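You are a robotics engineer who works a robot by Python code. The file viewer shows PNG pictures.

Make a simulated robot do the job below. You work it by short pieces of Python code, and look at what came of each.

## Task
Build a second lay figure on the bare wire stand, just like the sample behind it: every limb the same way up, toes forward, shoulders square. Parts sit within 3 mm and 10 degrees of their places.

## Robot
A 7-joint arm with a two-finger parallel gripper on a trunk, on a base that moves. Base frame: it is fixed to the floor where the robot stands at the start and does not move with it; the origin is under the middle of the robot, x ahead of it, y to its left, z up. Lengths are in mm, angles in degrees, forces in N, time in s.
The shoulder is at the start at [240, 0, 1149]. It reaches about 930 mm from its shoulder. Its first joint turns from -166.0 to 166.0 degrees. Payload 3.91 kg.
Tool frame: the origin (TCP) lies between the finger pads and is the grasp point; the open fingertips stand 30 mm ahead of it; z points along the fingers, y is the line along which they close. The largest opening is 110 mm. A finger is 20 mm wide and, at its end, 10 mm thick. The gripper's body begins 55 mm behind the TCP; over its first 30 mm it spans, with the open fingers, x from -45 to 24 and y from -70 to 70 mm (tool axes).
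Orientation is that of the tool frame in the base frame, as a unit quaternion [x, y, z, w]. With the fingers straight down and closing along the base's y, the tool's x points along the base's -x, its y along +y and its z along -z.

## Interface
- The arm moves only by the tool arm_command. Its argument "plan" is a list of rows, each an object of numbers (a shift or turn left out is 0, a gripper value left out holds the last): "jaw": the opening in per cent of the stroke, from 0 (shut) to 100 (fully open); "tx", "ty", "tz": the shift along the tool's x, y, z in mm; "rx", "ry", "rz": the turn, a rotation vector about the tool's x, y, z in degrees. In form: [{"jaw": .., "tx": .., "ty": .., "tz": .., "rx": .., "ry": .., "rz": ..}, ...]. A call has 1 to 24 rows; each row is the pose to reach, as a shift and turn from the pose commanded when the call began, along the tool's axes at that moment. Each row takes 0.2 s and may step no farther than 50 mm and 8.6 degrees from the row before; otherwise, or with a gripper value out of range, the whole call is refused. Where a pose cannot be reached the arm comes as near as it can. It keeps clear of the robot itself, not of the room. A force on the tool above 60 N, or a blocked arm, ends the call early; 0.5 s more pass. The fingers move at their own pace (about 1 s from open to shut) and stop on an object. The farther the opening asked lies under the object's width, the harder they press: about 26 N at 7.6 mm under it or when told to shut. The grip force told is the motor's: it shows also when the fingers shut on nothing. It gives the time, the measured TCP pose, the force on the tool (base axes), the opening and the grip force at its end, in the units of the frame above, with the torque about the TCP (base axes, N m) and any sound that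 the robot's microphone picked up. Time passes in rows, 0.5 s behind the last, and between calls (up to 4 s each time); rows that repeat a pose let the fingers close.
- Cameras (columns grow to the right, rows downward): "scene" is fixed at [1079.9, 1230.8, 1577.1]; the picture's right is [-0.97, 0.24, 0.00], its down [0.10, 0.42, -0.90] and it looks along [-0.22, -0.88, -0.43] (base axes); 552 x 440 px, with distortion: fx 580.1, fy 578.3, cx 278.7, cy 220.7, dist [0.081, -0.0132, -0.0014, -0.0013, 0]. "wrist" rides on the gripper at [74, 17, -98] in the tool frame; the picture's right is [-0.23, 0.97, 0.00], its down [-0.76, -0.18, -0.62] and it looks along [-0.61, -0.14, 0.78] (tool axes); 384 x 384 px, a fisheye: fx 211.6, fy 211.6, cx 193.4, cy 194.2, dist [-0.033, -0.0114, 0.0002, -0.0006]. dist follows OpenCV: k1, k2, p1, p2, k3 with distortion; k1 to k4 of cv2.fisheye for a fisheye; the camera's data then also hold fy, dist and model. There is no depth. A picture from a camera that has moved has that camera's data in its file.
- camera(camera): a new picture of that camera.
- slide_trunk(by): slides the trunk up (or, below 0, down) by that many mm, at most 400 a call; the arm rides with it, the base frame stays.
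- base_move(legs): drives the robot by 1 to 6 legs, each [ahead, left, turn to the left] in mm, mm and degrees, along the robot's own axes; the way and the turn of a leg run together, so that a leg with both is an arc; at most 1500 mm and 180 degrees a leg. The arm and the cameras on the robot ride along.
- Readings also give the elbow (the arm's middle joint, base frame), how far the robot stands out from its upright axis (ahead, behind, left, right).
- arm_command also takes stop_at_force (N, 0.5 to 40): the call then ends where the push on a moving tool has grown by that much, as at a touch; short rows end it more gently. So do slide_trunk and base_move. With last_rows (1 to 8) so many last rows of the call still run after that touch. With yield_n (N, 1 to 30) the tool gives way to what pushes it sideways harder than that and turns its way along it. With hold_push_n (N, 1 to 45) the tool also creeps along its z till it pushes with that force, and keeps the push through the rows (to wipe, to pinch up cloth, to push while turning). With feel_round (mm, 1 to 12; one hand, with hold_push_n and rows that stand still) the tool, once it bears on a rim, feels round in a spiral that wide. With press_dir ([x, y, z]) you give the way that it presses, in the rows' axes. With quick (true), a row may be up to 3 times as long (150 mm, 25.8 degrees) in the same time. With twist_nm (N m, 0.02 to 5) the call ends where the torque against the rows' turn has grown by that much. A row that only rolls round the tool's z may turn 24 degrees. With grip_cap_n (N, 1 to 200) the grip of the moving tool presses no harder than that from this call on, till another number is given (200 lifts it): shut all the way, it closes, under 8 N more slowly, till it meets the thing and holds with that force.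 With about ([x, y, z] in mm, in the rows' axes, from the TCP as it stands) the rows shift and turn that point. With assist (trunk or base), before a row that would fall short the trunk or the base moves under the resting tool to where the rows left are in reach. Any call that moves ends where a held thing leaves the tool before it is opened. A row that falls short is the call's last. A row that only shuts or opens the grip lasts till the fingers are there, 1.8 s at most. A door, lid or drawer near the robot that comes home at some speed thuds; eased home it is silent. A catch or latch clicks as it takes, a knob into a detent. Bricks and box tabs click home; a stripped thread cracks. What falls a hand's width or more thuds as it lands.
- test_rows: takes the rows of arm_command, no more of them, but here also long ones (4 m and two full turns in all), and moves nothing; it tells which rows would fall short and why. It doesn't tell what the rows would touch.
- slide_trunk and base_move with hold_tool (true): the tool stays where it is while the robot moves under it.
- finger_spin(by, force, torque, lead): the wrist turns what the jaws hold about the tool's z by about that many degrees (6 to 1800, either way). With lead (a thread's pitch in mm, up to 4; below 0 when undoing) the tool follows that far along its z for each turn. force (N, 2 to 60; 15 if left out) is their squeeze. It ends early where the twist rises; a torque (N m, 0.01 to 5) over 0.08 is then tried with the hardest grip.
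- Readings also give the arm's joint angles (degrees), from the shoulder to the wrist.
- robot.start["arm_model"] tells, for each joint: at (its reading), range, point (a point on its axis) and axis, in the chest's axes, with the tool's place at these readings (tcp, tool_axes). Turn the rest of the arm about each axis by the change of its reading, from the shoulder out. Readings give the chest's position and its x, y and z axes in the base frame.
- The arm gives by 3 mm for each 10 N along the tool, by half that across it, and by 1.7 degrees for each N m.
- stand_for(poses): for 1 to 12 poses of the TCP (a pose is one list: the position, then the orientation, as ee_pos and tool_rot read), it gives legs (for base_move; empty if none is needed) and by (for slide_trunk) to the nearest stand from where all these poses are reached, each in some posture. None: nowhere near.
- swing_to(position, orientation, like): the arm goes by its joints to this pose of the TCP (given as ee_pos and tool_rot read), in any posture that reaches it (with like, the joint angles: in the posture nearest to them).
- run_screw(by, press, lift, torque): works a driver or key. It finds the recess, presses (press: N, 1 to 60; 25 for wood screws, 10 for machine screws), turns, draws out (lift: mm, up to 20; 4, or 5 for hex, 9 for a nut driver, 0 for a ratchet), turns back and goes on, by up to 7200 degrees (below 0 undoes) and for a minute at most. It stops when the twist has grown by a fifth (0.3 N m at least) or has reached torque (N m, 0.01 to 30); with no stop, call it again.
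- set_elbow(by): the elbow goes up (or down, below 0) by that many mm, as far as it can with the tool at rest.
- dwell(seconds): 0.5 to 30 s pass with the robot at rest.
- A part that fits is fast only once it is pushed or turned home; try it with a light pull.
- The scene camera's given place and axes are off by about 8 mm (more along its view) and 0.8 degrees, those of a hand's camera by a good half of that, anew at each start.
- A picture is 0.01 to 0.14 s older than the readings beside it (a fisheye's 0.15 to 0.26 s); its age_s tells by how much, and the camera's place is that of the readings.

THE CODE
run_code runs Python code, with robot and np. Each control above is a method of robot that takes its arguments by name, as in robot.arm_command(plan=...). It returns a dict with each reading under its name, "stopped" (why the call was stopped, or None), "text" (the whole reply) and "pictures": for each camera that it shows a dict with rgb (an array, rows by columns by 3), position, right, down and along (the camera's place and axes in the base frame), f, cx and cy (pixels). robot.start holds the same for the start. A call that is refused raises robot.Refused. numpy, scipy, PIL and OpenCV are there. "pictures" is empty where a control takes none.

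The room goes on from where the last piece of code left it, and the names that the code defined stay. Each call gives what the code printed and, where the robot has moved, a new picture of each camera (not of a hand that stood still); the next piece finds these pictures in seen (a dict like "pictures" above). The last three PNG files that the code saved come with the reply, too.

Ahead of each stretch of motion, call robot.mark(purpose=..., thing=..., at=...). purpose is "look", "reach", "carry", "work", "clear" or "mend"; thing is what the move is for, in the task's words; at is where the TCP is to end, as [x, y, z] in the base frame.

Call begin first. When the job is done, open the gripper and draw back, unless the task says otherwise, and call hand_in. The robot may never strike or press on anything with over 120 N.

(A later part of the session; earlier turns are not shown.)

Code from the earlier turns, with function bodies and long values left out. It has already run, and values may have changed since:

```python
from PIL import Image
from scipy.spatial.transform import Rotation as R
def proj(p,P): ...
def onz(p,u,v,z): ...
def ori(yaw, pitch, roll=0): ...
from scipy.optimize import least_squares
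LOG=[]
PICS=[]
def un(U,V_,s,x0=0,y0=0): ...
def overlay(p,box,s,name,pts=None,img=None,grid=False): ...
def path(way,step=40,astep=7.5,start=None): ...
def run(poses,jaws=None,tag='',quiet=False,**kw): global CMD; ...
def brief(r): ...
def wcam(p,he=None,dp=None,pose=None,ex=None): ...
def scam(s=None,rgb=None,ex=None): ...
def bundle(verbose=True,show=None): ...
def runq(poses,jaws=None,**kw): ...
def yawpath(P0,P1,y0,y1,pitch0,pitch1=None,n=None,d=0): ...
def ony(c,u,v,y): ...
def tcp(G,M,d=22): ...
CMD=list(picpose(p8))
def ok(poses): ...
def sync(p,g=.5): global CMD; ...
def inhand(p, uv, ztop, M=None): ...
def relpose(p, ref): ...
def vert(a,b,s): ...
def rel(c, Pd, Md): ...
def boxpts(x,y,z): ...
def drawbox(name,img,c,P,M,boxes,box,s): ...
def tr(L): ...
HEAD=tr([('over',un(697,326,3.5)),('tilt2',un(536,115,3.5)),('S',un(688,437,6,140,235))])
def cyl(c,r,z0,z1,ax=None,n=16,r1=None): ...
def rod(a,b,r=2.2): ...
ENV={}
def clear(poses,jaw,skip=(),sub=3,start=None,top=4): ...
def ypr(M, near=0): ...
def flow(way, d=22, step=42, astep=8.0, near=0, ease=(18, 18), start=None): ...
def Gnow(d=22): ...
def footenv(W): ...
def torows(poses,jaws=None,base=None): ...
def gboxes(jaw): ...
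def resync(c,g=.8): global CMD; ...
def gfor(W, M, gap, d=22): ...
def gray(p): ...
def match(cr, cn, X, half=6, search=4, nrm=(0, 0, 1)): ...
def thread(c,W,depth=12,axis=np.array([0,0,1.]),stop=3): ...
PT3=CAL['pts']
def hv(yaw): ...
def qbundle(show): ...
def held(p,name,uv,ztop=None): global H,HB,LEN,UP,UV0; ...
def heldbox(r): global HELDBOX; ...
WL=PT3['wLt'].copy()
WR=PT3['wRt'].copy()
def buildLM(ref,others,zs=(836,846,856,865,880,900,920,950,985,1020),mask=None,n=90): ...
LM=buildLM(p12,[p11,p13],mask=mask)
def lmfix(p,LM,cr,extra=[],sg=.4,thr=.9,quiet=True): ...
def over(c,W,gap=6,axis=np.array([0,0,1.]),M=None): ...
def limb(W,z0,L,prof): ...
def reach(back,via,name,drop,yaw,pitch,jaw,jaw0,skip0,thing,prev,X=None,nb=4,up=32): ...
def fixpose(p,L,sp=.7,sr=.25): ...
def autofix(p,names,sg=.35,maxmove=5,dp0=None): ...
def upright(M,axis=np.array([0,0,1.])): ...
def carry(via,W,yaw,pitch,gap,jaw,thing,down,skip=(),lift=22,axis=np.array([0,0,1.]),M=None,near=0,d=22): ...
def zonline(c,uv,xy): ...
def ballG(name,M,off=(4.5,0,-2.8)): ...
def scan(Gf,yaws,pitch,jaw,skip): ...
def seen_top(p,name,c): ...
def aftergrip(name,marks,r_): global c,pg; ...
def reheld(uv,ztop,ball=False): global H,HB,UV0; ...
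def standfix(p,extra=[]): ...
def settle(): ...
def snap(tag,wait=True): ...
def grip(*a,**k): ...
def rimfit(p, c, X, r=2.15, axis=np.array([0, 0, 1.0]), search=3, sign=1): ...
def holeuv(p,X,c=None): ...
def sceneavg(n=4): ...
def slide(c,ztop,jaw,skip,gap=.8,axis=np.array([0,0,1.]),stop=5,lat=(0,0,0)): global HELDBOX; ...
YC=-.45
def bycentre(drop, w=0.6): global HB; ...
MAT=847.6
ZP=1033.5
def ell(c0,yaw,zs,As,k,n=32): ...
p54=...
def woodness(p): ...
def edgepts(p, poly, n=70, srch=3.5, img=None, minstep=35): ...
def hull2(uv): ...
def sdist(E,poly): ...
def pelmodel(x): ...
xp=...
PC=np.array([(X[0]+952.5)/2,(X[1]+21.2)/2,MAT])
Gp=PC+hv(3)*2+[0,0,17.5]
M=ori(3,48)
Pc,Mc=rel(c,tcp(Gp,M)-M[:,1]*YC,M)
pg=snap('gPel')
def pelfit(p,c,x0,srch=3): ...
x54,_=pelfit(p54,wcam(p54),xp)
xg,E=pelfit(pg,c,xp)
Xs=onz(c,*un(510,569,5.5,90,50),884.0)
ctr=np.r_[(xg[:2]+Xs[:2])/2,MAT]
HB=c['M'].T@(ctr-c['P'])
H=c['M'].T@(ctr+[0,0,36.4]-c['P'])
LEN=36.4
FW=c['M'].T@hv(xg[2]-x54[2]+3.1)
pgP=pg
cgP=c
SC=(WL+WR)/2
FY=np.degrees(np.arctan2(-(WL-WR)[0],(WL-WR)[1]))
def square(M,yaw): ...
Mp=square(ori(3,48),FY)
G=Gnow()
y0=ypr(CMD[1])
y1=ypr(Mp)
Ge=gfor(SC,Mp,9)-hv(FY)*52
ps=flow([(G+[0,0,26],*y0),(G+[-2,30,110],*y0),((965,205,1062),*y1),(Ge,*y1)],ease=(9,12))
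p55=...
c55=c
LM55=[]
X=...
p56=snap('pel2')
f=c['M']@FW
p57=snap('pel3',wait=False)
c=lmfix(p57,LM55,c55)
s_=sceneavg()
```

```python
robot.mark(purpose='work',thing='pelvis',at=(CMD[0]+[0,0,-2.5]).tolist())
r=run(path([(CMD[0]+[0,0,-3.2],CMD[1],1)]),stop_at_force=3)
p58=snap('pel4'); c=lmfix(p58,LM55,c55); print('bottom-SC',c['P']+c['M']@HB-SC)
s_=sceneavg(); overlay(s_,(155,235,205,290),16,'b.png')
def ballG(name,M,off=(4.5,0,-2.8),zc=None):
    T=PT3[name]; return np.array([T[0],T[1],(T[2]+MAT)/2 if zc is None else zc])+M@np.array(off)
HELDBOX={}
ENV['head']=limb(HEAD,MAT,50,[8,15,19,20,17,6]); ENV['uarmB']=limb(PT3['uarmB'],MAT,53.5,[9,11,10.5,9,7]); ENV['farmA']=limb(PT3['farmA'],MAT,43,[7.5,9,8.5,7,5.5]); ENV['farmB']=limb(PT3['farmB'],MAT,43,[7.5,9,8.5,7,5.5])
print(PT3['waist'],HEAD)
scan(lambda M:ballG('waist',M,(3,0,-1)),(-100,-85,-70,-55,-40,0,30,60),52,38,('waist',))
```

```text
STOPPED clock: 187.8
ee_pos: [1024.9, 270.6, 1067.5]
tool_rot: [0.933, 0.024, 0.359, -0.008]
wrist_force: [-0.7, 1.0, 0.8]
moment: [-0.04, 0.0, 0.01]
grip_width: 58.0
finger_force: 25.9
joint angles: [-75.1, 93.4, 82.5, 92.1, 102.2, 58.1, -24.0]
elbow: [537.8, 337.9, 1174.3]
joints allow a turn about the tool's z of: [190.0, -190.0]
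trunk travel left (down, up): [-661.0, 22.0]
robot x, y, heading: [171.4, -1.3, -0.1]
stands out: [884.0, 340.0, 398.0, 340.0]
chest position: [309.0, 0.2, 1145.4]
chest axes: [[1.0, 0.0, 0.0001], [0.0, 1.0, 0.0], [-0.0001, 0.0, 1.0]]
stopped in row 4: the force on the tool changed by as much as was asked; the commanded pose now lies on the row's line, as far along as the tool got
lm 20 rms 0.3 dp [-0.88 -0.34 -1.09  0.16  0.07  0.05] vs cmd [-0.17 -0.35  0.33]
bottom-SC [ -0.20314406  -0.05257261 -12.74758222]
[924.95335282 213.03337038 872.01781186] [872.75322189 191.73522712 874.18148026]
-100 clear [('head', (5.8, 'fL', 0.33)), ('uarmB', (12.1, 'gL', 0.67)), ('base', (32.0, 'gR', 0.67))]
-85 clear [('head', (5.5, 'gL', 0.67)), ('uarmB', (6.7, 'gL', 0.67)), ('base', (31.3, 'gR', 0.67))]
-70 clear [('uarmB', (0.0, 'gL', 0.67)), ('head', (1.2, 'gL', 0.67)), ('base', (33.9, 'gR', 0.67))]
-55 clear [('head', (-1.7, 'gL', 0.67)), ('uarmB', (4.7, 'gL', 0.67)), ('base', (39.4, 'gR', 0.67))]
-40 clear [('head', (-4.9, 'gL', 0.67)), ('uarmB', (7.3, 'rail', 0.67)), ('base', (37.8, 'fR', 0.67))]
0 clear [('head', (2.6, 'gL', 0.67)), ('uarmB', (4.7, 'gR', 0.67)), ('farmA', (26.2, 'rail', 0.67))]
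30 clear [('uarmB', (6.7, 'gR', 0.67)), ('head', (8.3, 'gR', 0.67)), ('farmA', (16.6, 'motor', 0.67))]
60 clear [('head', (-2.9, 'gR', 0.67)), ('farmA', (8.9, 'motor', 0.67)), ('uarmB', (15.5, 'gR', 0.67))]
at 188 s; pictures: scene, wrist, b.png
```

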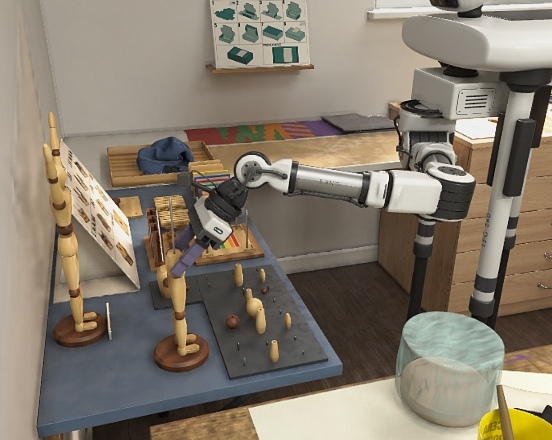

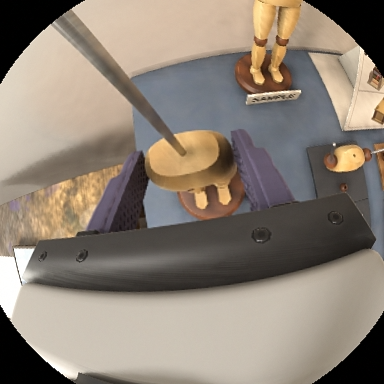

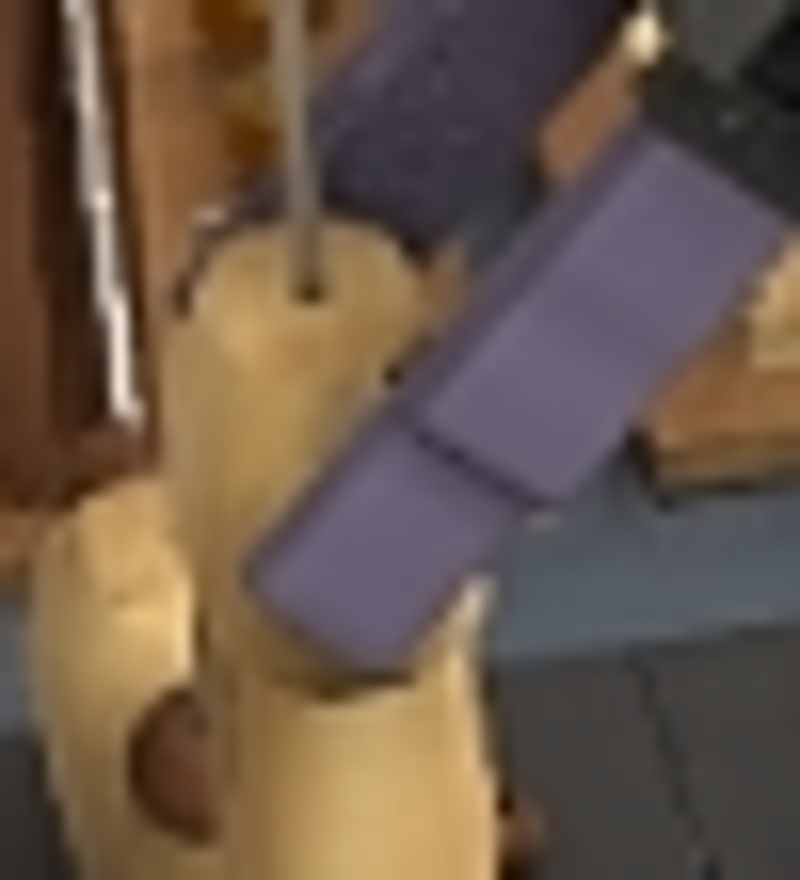

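```python
resync(c)
ZW=ZP+36.4; SPT=np.r_[SC[:2],ZW+110]
ENV['pelvis']=np.vstack([ell(SC,FY,np.linspace(ZP,ZW,8),[26.5,29.5,30.3,30,29,27,24,20],.62)]); ENV['spine']=rod(np.r_[SC[:2],ZW],SPT)
scan(lambda M:ballG('waist',M,(3,0,-1)),(10,20,30),58,38,('waist',))
G=Gnow(); y0=ypr(CMD[1]); M=ori(22,58); Gb=ballG('waist',M,(3,0,-1))
p59=reach([(G-hv(y0[0])*12+[0,0,5],*y0),(G-hv(y0[0])*48+[0,0,6],*y0)],[((935,222,985),15,56)],'waist',0,22,58,38,68,('pelvis',),'waist ball','pelvis',X=Gb,up=36)
c=autofix(p59,['waist','elbB','chest_h']); seen_top(p59,'waist',c)
```

```text
resync [-0.17 -0.35  0.33] [ 0.18  0.04 -0.07]
10 clear [('uarmB', (6.3, 'gR', 0.67)), ('head', (10.6, 'gL', 0.67)), ('farmA', (24.7, 'rail', 0.67))]
20 clear [('uarmB', (4.3, 'gR', 0.67)), ('head', (15.4, 'gL', 0.67)), ('farmA', (25.0, 'rail', 0.67))]
30 clear [('uarmB', (7.7, 'gR', 0.67)), ('head', (12.8, 'gR', 0.67)), ('farmA', (21.9, 'motor', 0.67))]
clear [('thighL', (8.3, 'fR', 0.0)), ('thighR', (8.7, 'fL', 0.0)), ('wL', (13.9, 'fR', 0.0)), ('wR', (14.1, 'fL', 0.0))]
clear [('waist', (3.7, 'fR', 0.87)), ('uarmB', (4.5, 'gR', 0.93)), ('head', (16.3, 'gL', 0.93)), ('farmA', (25.5, 'rail', 0.93))]
t 191.1 ee [907.6, 206.2, 917.3] err [-1.  -0.2  0.4] [-0.3 -0.2 -0. ] F [0.7, 0.0, 0.8] [-0.02, -0.02, 0.01] jaw 38.2 0.0 q [-82, 88, 97, 117, 124, 69, -65] elb [498.0, 350.0, 1127.0] chest [309.1, 0.2, 1145.5] ["joints allow a turn about the tool's z of: [260.0, -150.0]"]
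skip chest_h
dp [-0.02  0.12 -0.74  0.09  0.05  0.08] res [[0.04, 0.02], [-0.11, -0.02]]
waist seen [0. 0. 0.]
at 192 s; pictures: scene, wrist, a.png
```

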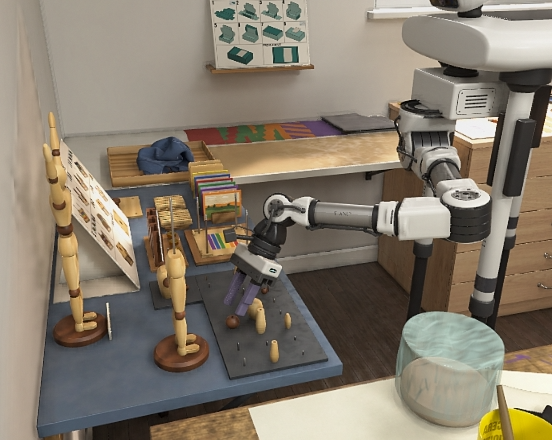

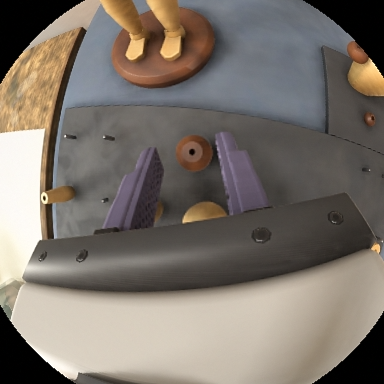

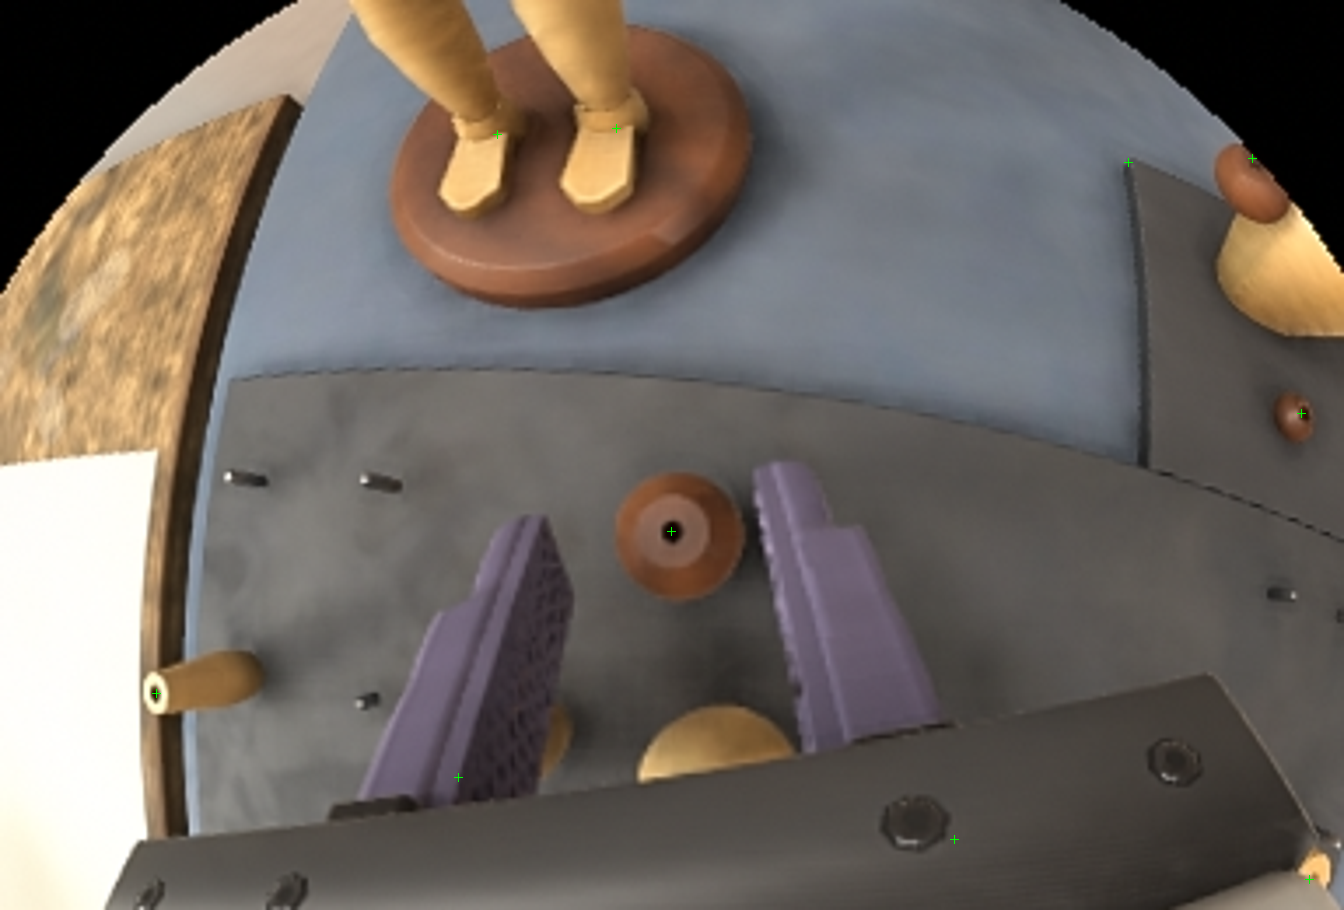

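```python
c=autofix(p59,['waist','elbB','farmB'])
grip(c,ballG('waist',ori(22,58),(3,0,-1))+[0,0,.5],22,58)
aftergrip('waist',['elbB','farmB'],13)
s_=sceneavg(); overlay(s_,(150,185,200,275),11,'c.png',proj(s_,[SPT,np.r_[SC[:2],ZW]]))
```

```text
dp [ 0.03  0.2  -0.98  0.04  0.03  0.05] res [[0.02, 0.09], [-0.09, -0.05], [0.03, -0.06]]
t 193.5 ee [915.9, 208.7, 881.6] err [ 0.  -0.2 -0.2] [-0.4  0.2  0.1] F [0.1, -0.1, -0.1] [0.02, -0.02, -0.04] jaw 29.0 25.7 q [-80, 85, 101, 115, 127, 67, -65] elb [506.0, 345.0, 1110.0] chest [309.1, 0.2, 1145.4] ['mean force: [0.09, -0.12, 0.19]', "joints allow a turn about the tool's z of: [270.0, -150.0]"]
skip elbB
dp [ 0.3  -0.1  -0.32 -0.03 -0.01 -0.03] res [[0.03, -0.02]]
top moved [-0.02 -0.69  0.  ]
top [ 3.09 -0.65 13.52] bottom [-9.54 -1.12 34.42] len 24.4
resync [ 0.26 -0.74  0.08] [-0.42  0.15 -0.01]
lowest corner [922.2 210.5 852.3]
at 194 s; pictures: scene, wrist, a.png, c.png
```

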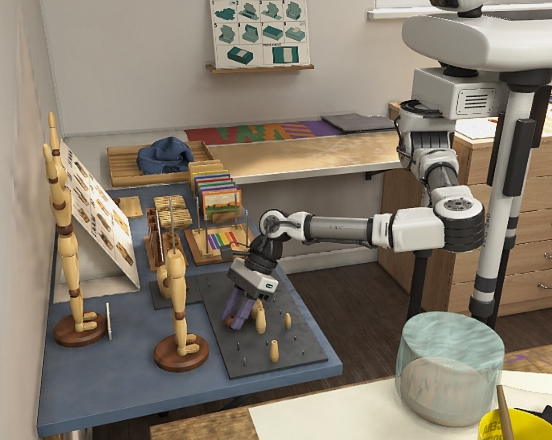

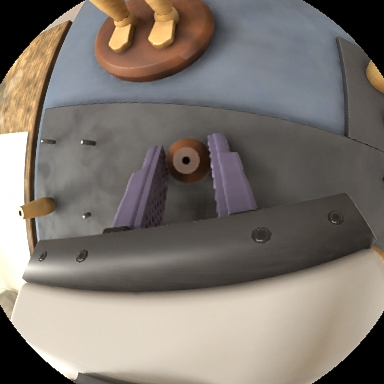

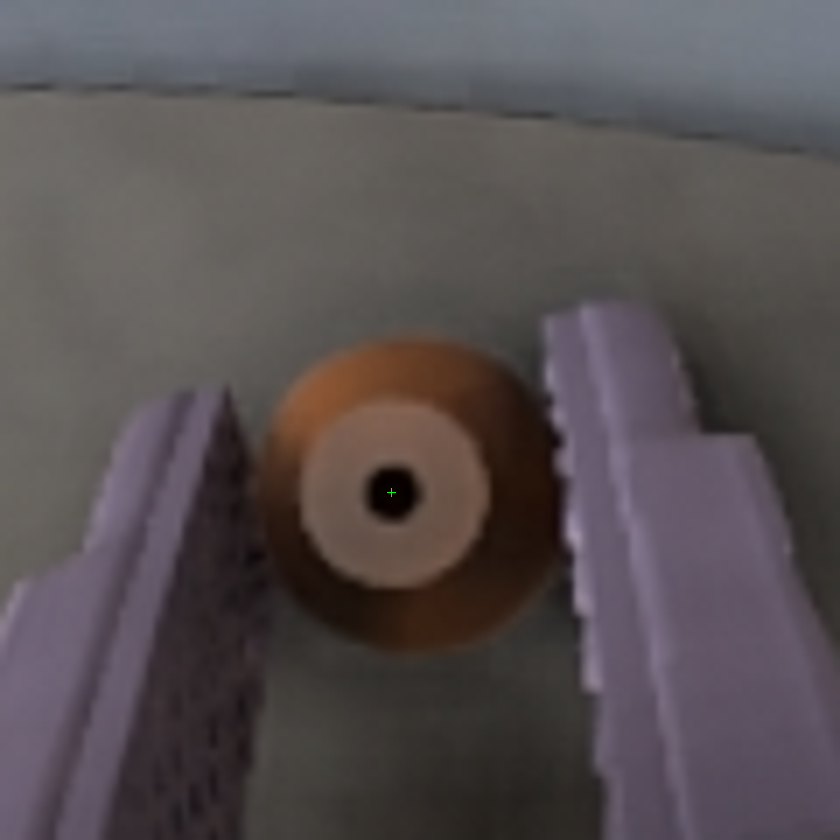

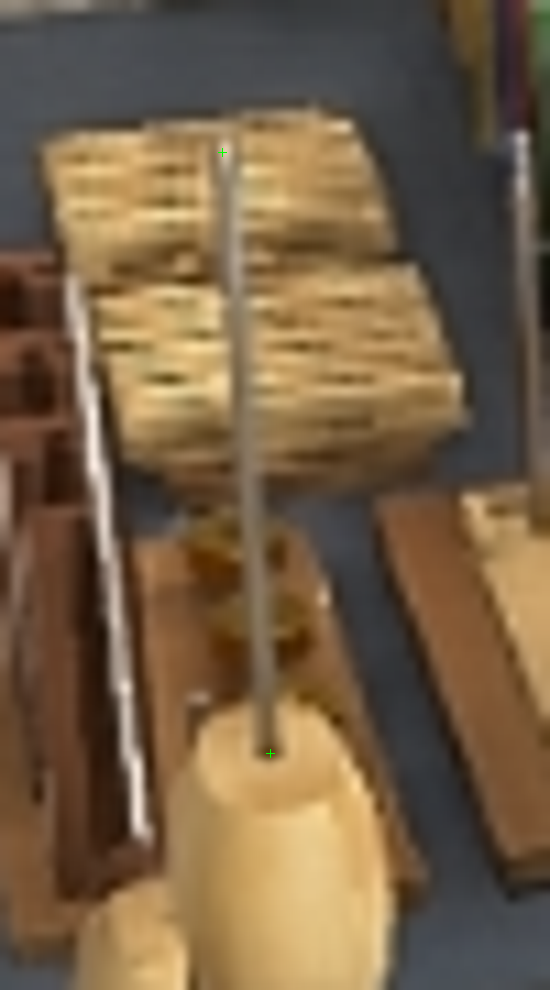

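```python
reheld(UV0,MAT+LEN,True); HB[1]=-.3; heldbox(14)
def carry_short(via,W,M,gap,short,jaw,thing,down,lift=24,axis=np.array([0,0,1.]),skip=(),d=22):
    G=Gnow(d); y0=ypr(CMD[1]); y1=ypr(M); Ge=W+axis*gap-M@HB+M[:,2]*d-hv(y1[0])*short
    ps=flow([(G+[0,0,lift],*y0)]+via+[(Ge,*y1)],ease=(9,12),d=d); more=[(ps[-1][0]+hv(y1[0])*short,M),(ps[-1][0]+hv(y1[0])*short-axis*down,M)]
    if clear(ps,jaw,skip=skip)>0 and ok(ps+more):
        robot.mark(purpose='carry',thing=thing,at=more[-1][0].tolist()); run(ps); return True
    return False
G=Gnow(); Mw=upright(ori(5,58))
if carry_short([(G+[5,4,100],20,58),((975,255,1185),8,58)],SPT,Mw,7,34,29,'waist ball',116):
    p60=snap('w1'); c=standfix(p60); uv=rimfit(p60,c,c['P']+c['M']@H); print('hole shift',np.array(uv)-UV0)
    overlay(p60,(130,85,260,200),8,'a.png',list(proj(c,[SPT,np.r_[SC[:2],ZW]]))+[uv])
    overlay(p60,(0,0,384,260),3.5,'b.png',proj(c,LM))
```

```text
[ 3.09 -0.65 13.52] [-9.71 -0.68 34.32]
clear [('uarmB', (10.7, 'gR', 0.0)), ('head', (16.0, 'gR', 0.0)), ('spine', (20.2, 'held0', 0.97)), ('farmA', (30.7, 'rail', 0.0))]
t 196.2 ee [994.3, 265.2, 1222.7] err [-0.3 -0.6  1.5] [-0.1  0.1 -0.4] F [-0.6, 0.3, -0.1] [0.05, -0.05, -0.01] jaw 29.0 25.8 q [-70, 107, 71, 80, 87, 81, -19] elb [557.0, 309.0, 1260.0] chest [309.1, 0.1, 1145.4] ["joints allow a turn about the tool's z of: [190.0, -150.0]"]
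lm 12 rms 0.4 dp [-0.46  0.34 -0.18 -0.06  0.08  0.05] vs cmd [-1.02  0.14  0.77]
hole shift [-3.75000000e-01 -5.68434189e-14]
at 197 s; pictures: scene, wrist, a.png, b.png
```

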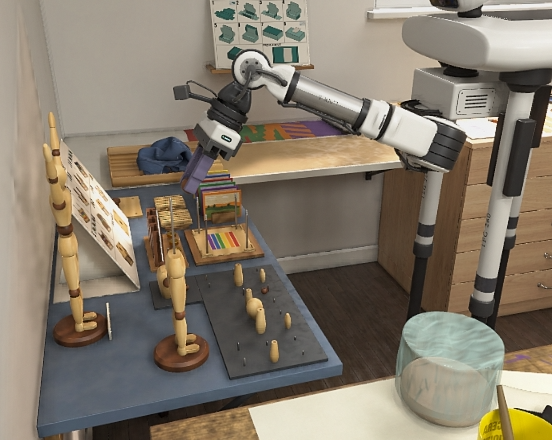

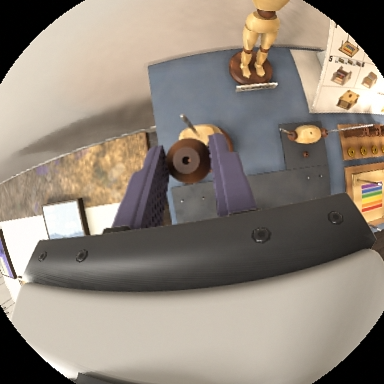

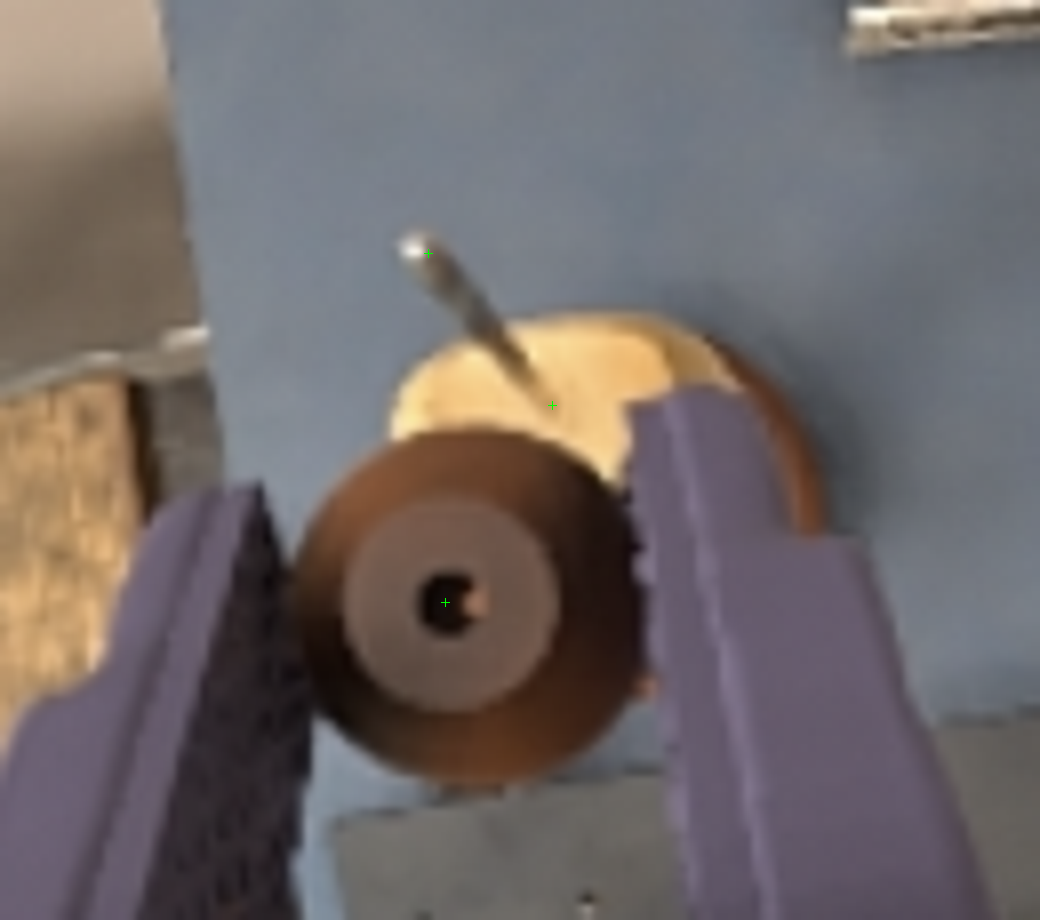

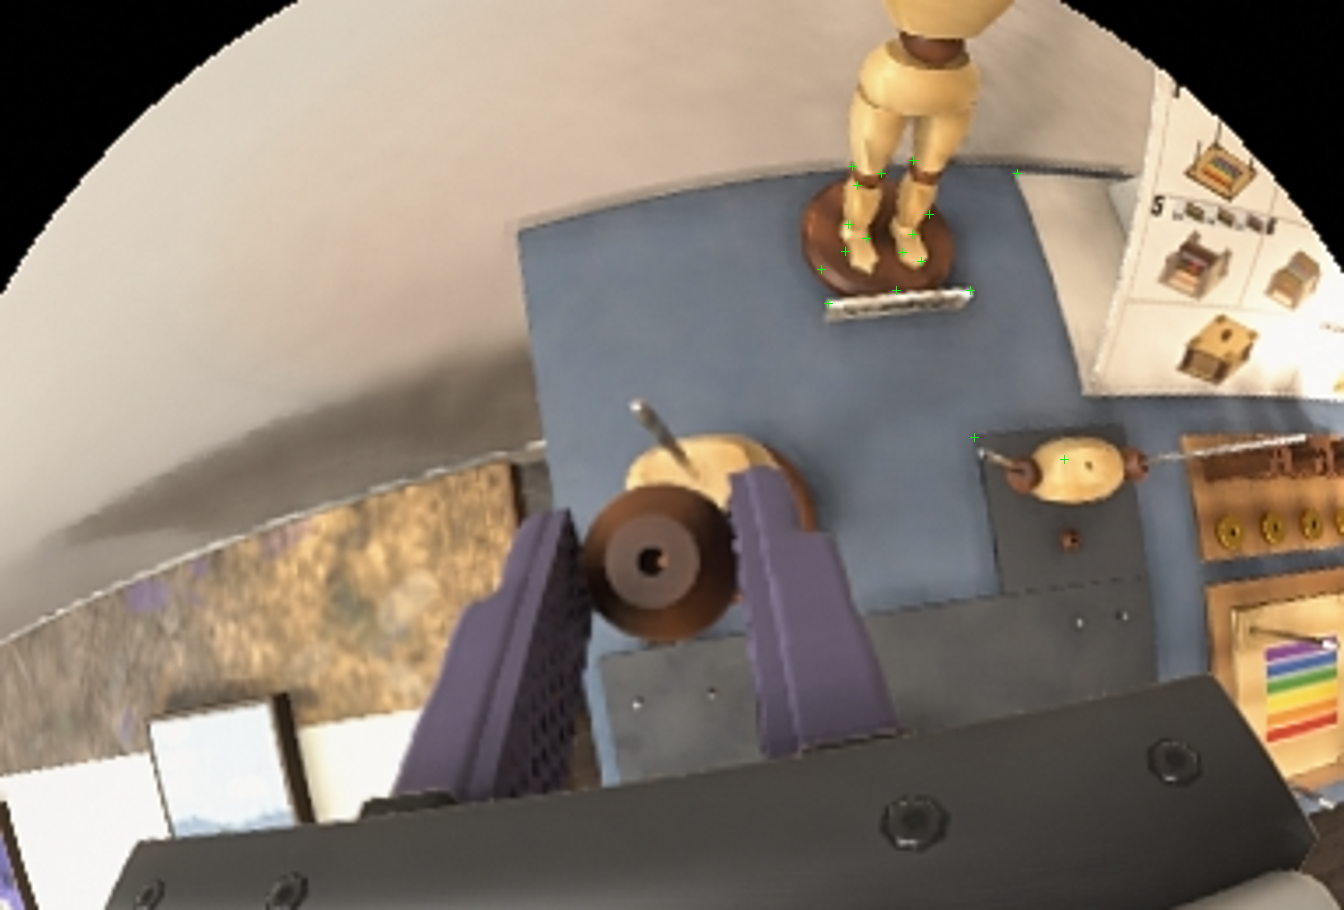

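```python
SPT=onz(c,*un(414,248,8,130,85),ZW+110.3); print(SPT, 'hole bottom in picture',(proj(c,c['P']+c['M']@HB)[0]-[130,85]+.5)*8)
def anchors(cr):
    out=[]
    for X in LM+[PT3[k] for k in ('elbB','chest_h','mat2','armL_b','armR_b') if k in PT3]:
        u,v=proj(cr,X)[0]
        if 8<u<375 and 8<v<185 and np.hypot(u-193,v-194)<208: out.append(X)
    return out
cref=c; LR=anchors(cref)
over(c,SPT,5.5,M=c['M'])
p61=snap('w2'); c=lmfix(p61,LR,cref); overlay(p61,(130,110,260,200),8,'a.png',list(proj(c,[SPT,c['P']+c['M']@HB])))
r=thread(c,SPT,18)
p62=snap('w3',wait=False); c=lmfix(p62,LR,cref); print(c['P']+c['M']@HB-SPT); overlay(p62,(130,110,260,200),8,'b.png',list(proj(c,[SPT])))
```

```text
[1038.68928289  272.4827494  1180.2       ] hole bottom in picture [495.37794908 608.75067415]
lm 13 rms 0.34 dp [-0.97 -0.02  0.38  0.04  0.08  0.07] vs cmd [-0.7   0.43  0.33]
lateral [-0.33 -0.32  0.  ] gap 5.1
t 200.8 ee [1030.0, 272.6, 1196.2] err [0.2 2.1 0. ] [-0.  -0.1 -0.1] F [0.5, -0.6, -0.7] [0.02, -0.02, -0.02] jaw 29.0 26.2 q [-66, 105, 74, 74, 89, 79, -16] elb [583.0, 299.0, 1250.0] chest [309.1, 0.2, 1145.4] ["joints allow a turn about the tool's z of: [180.0, -150.0]"]
lm 14 rms 0.34 dp [-0.79 -0.12  0.06 -0.07  0.17  0.11] vs cmd [-0.51  0.86  0.52]
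[  0.18460035   0.39471962 -17.81680992]
at 201 s; pictures: scene, wrist, a.png, b.png
```

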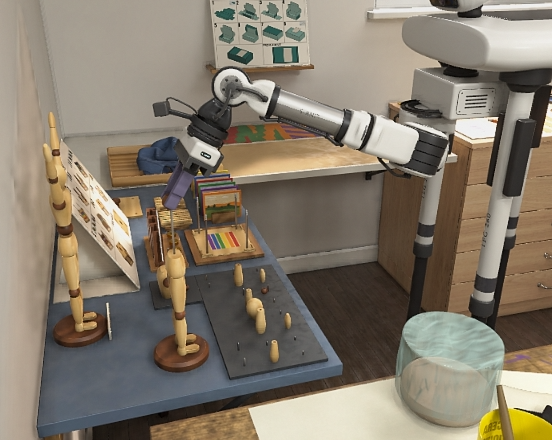

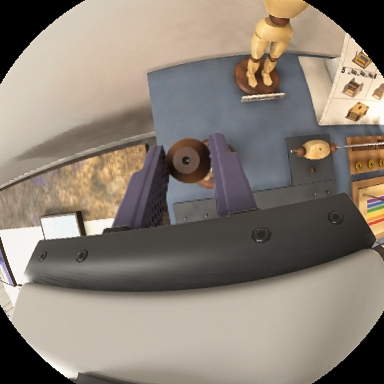

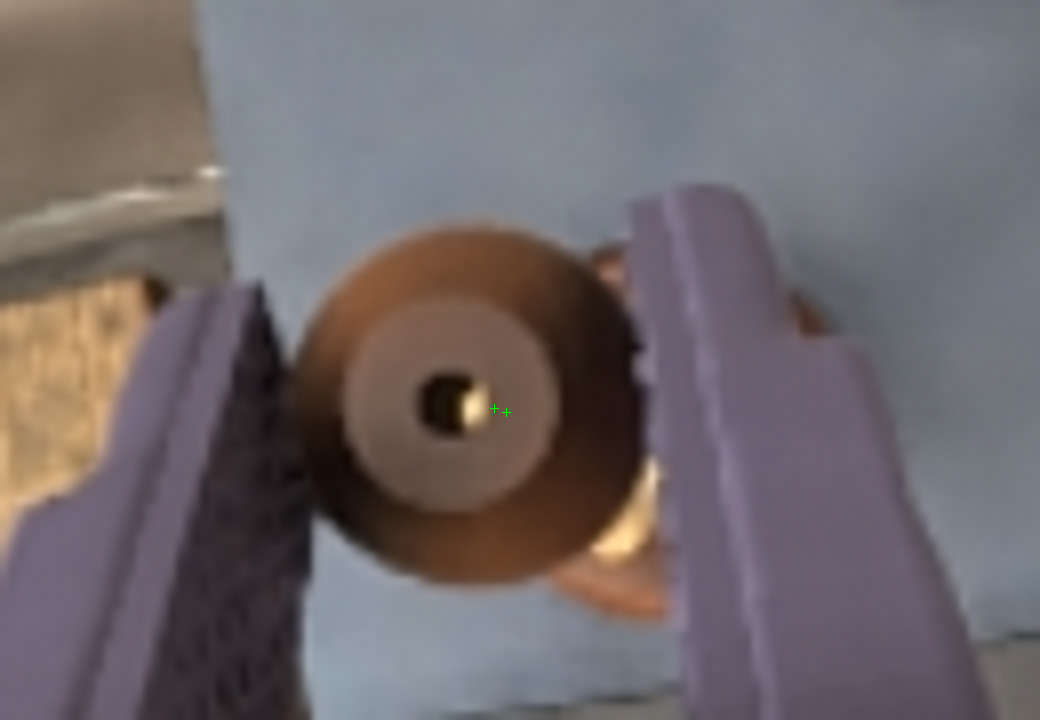

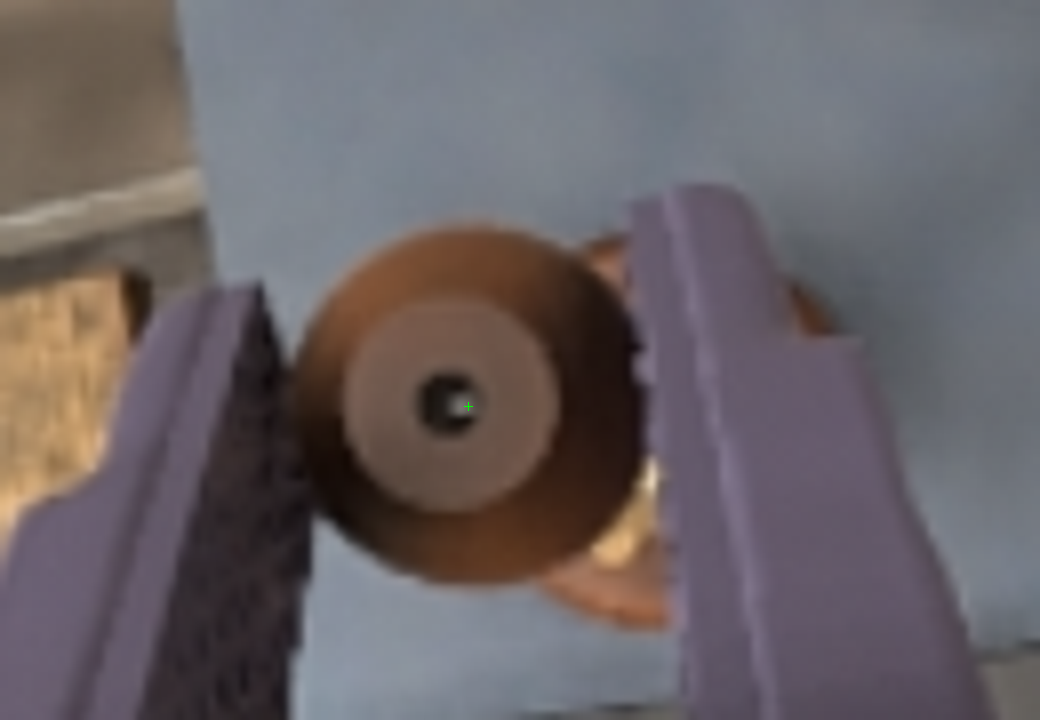

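```python
r=slide(c,ZW,29,(),lat=(-.5,-.9,0),gap=.3)
if r is not None:
    p63=snap('w4',wait=False); overlay(p63,(100,70,280,210),5,'b.png')
    ZC=ZW+24.4; ENV['waistB']=limb(SC,ZW,24.4,[8,13,14.7,13,8])
    CC=PT3['chest_h'].copy(); aL=PT3['armL_t']-PT3['armL_b']; aL/=np.linalg.norm(aL); aRv=aL*[-1,-1,1]
    def ball(c0,r_): return limb(c0,c0[2]-r_,2*r_,[1,r_*.87,r_,r_*.87,1])
    ENV['chest']=np.vstack([ell(CC,3,np.linspace(MAT,914.4,8),[20,24,28,31.5,34,35,33,24],.62),rod(PT3['armL_b'],PT3['armL_t']),rod(PT3['armR_b'],PT3['armR_b']+aRv*123),ball(PT3['armL_b']-aL*9.5,9.8),ball(PT3['armR_b']-aRv*9.5,9.8)])
    G=Gnow(); y0=ypr(CMD[1]); Gp=np.r_[CC[:2],MAT+16]+hv(3)*1; M=ori(3,48)
    ps=flow([(G-hv(y0[0])*10+[0,0,5],*y0),(G-hv(y0[0])*45+[0,0,8],*y0),((965,160,1040),3,52),((975,55,930),3,48),(Gp-hv(3)*42+[0,0,22],3,48)],ease=(12,14)); fin=[(tcp(Gp-hv(3)*15+[0,0,3],M),M),(tcp(Gp,M),M)]
    if min(clear(ps[:4],36,skip=('waistB',)),clear(ps[4:]+fin,74,start=ps[3]))>0 and ok(ps+fin):
        robot.mark(purpose='clear',thing='waist ball',at=ps[3][0].tolist()); run([tuple(CMD)],jaws=36,quiet=True)
        robot.mark(purpose='reach',thing='chest',at=fin[-1][0].tolist()); run(ps,jaws=[36]*4+[74]*(len(ps)-4))
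        p64=snap('preCh'); overlay(p64,(0,0,384,260),3.5,'a.png',proj(wcam(p64),list(PT3.values())))
```

```text
clear [('pelvis', (3.7, 'fL', 0.96)), ('spine', (11.4, 'gR', 0.96)), ('wR', (26.3, 'fL', 0.96)), ('wL', (26.8, 'fR', 0.96))]
t 205.1 ee [1028.3, 270.5, 1104.7] err [-1.   0.9  0.7] [-0.  -0.1 -0.1] F [0.2, 0.1, -0.3] [0.0, -0.03, 0.04] jaw 29.0 26.0 q [-68, 98, 80, 82, 95, 72, -20] elb [571.0, 318.0, 1202.0] chest [309.1, 0.2, 1145.4] ["joints allow a turn about the tool's z of: [190.0, -150.0]"]
clear [('pelvis', (5.7, 'fL', 0.0)), ('spine', (14.9, 'fR', 0.0)), ('wR', (28.5, 'fL', 0.0)), ('wL', (29.1, 'fR', 0.0))]
clear [('chest', (3.7, 'gR', 0.96)), ('elbB', (26.2, 'fL', 0.78)), ('uarmA', (33.6, 'motor', 0.67)), ('pelvis', (51.2, 'fR', 0.0))]
t 208.5 ee [996.9, 46.2, 903.8] err [1.1 1.9 1.9] [-0.2  0.   0.1] F [-0.4, -0.9, -0.2] [0.0, -0.02, -0.01] jaw 74.4 0.1 q [-62, 82, 98, 112, 138, 63, -65] elb [607.0, 296.0, 1093.0] chest [309.1, 0.2, 1145.4] ["joints allow a turn about the tool's z of: [280.0, -150.0]"]
at 209 s; pictures: scene, wrist, b.png, a.png
```

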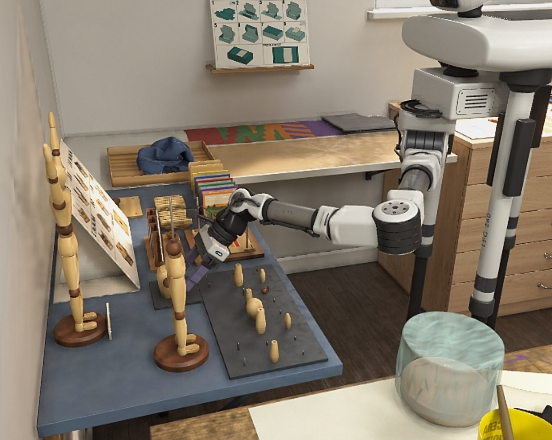

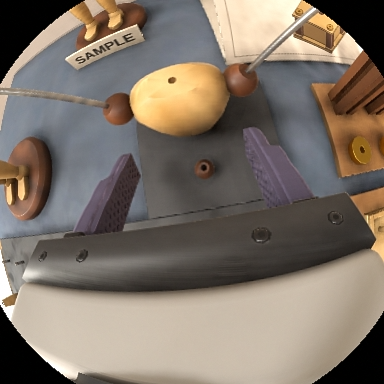

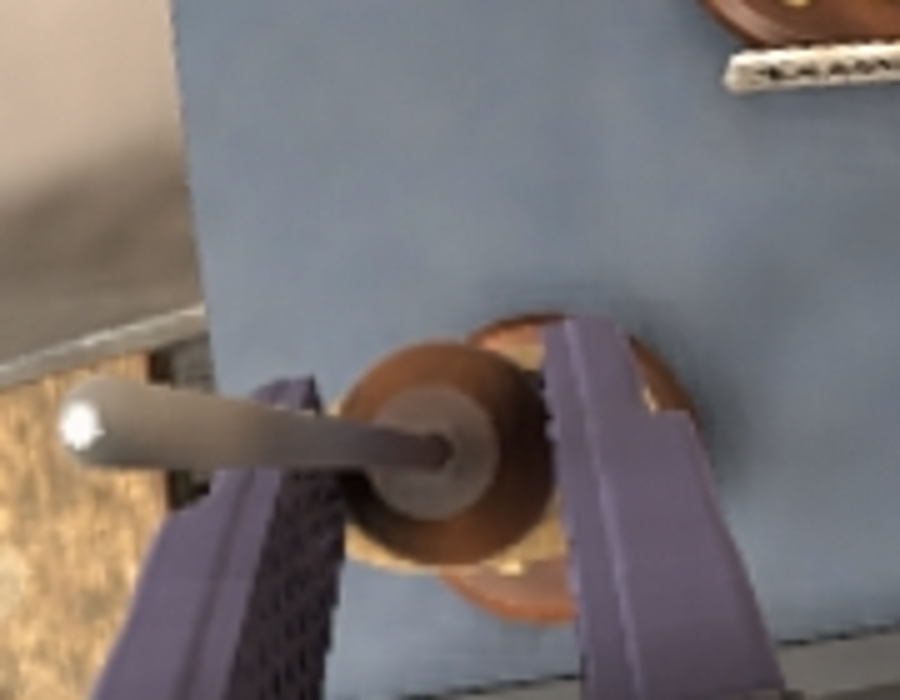

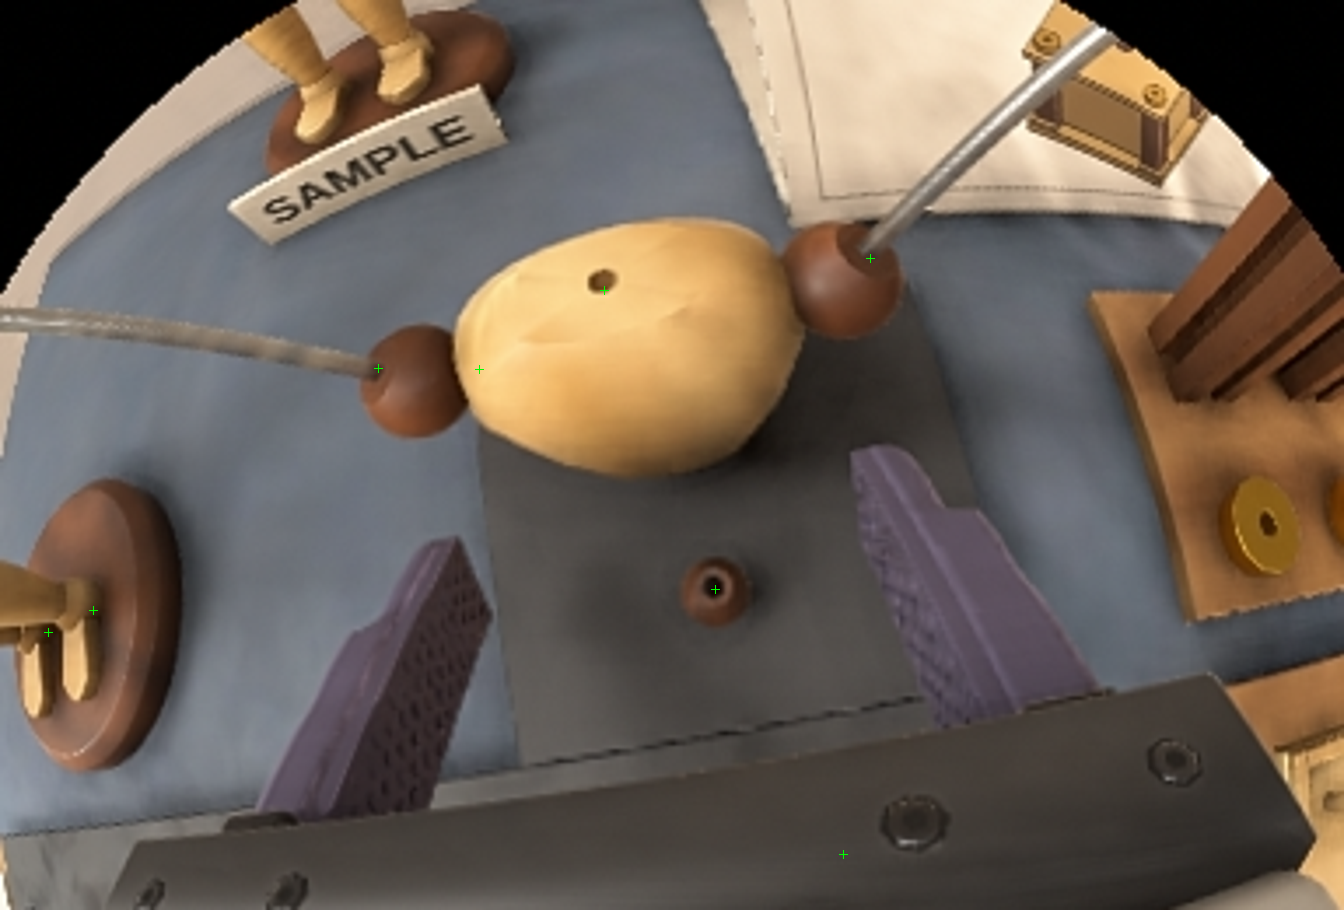

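```python
overlay(p64,(0,0,384,384),2.8,'a.png',proj(wcam(p64),list(PT3.values())))
sc=sceneavg(4); Image.fromarray(sc['rgb']).resize((1104,880),Image.BICUBIC).save('b.png')
print(p64['tag'], [p['tag'] for p in PICS][-30:])
```

```text
preCh ['gkneeA', 'kR1', 'kR2', 'kR3', 'prethighA', 'prethighA2', 'prethighA3', 'gthighA', 'tR1', 'tR2', 'tR2b', 'tR3', 'prethighB', 'gthighB', 'tL1', 'tL2', 'tL3', 'prePel', 'gPel', 'pel1', 'pel2', 'pel3', 'pel4', 'prewaist', 'gwaist', 'w1', 'w2', 'w3', 'w4', 'preCh']
at 209 s; pictures: a.png, b.png
```

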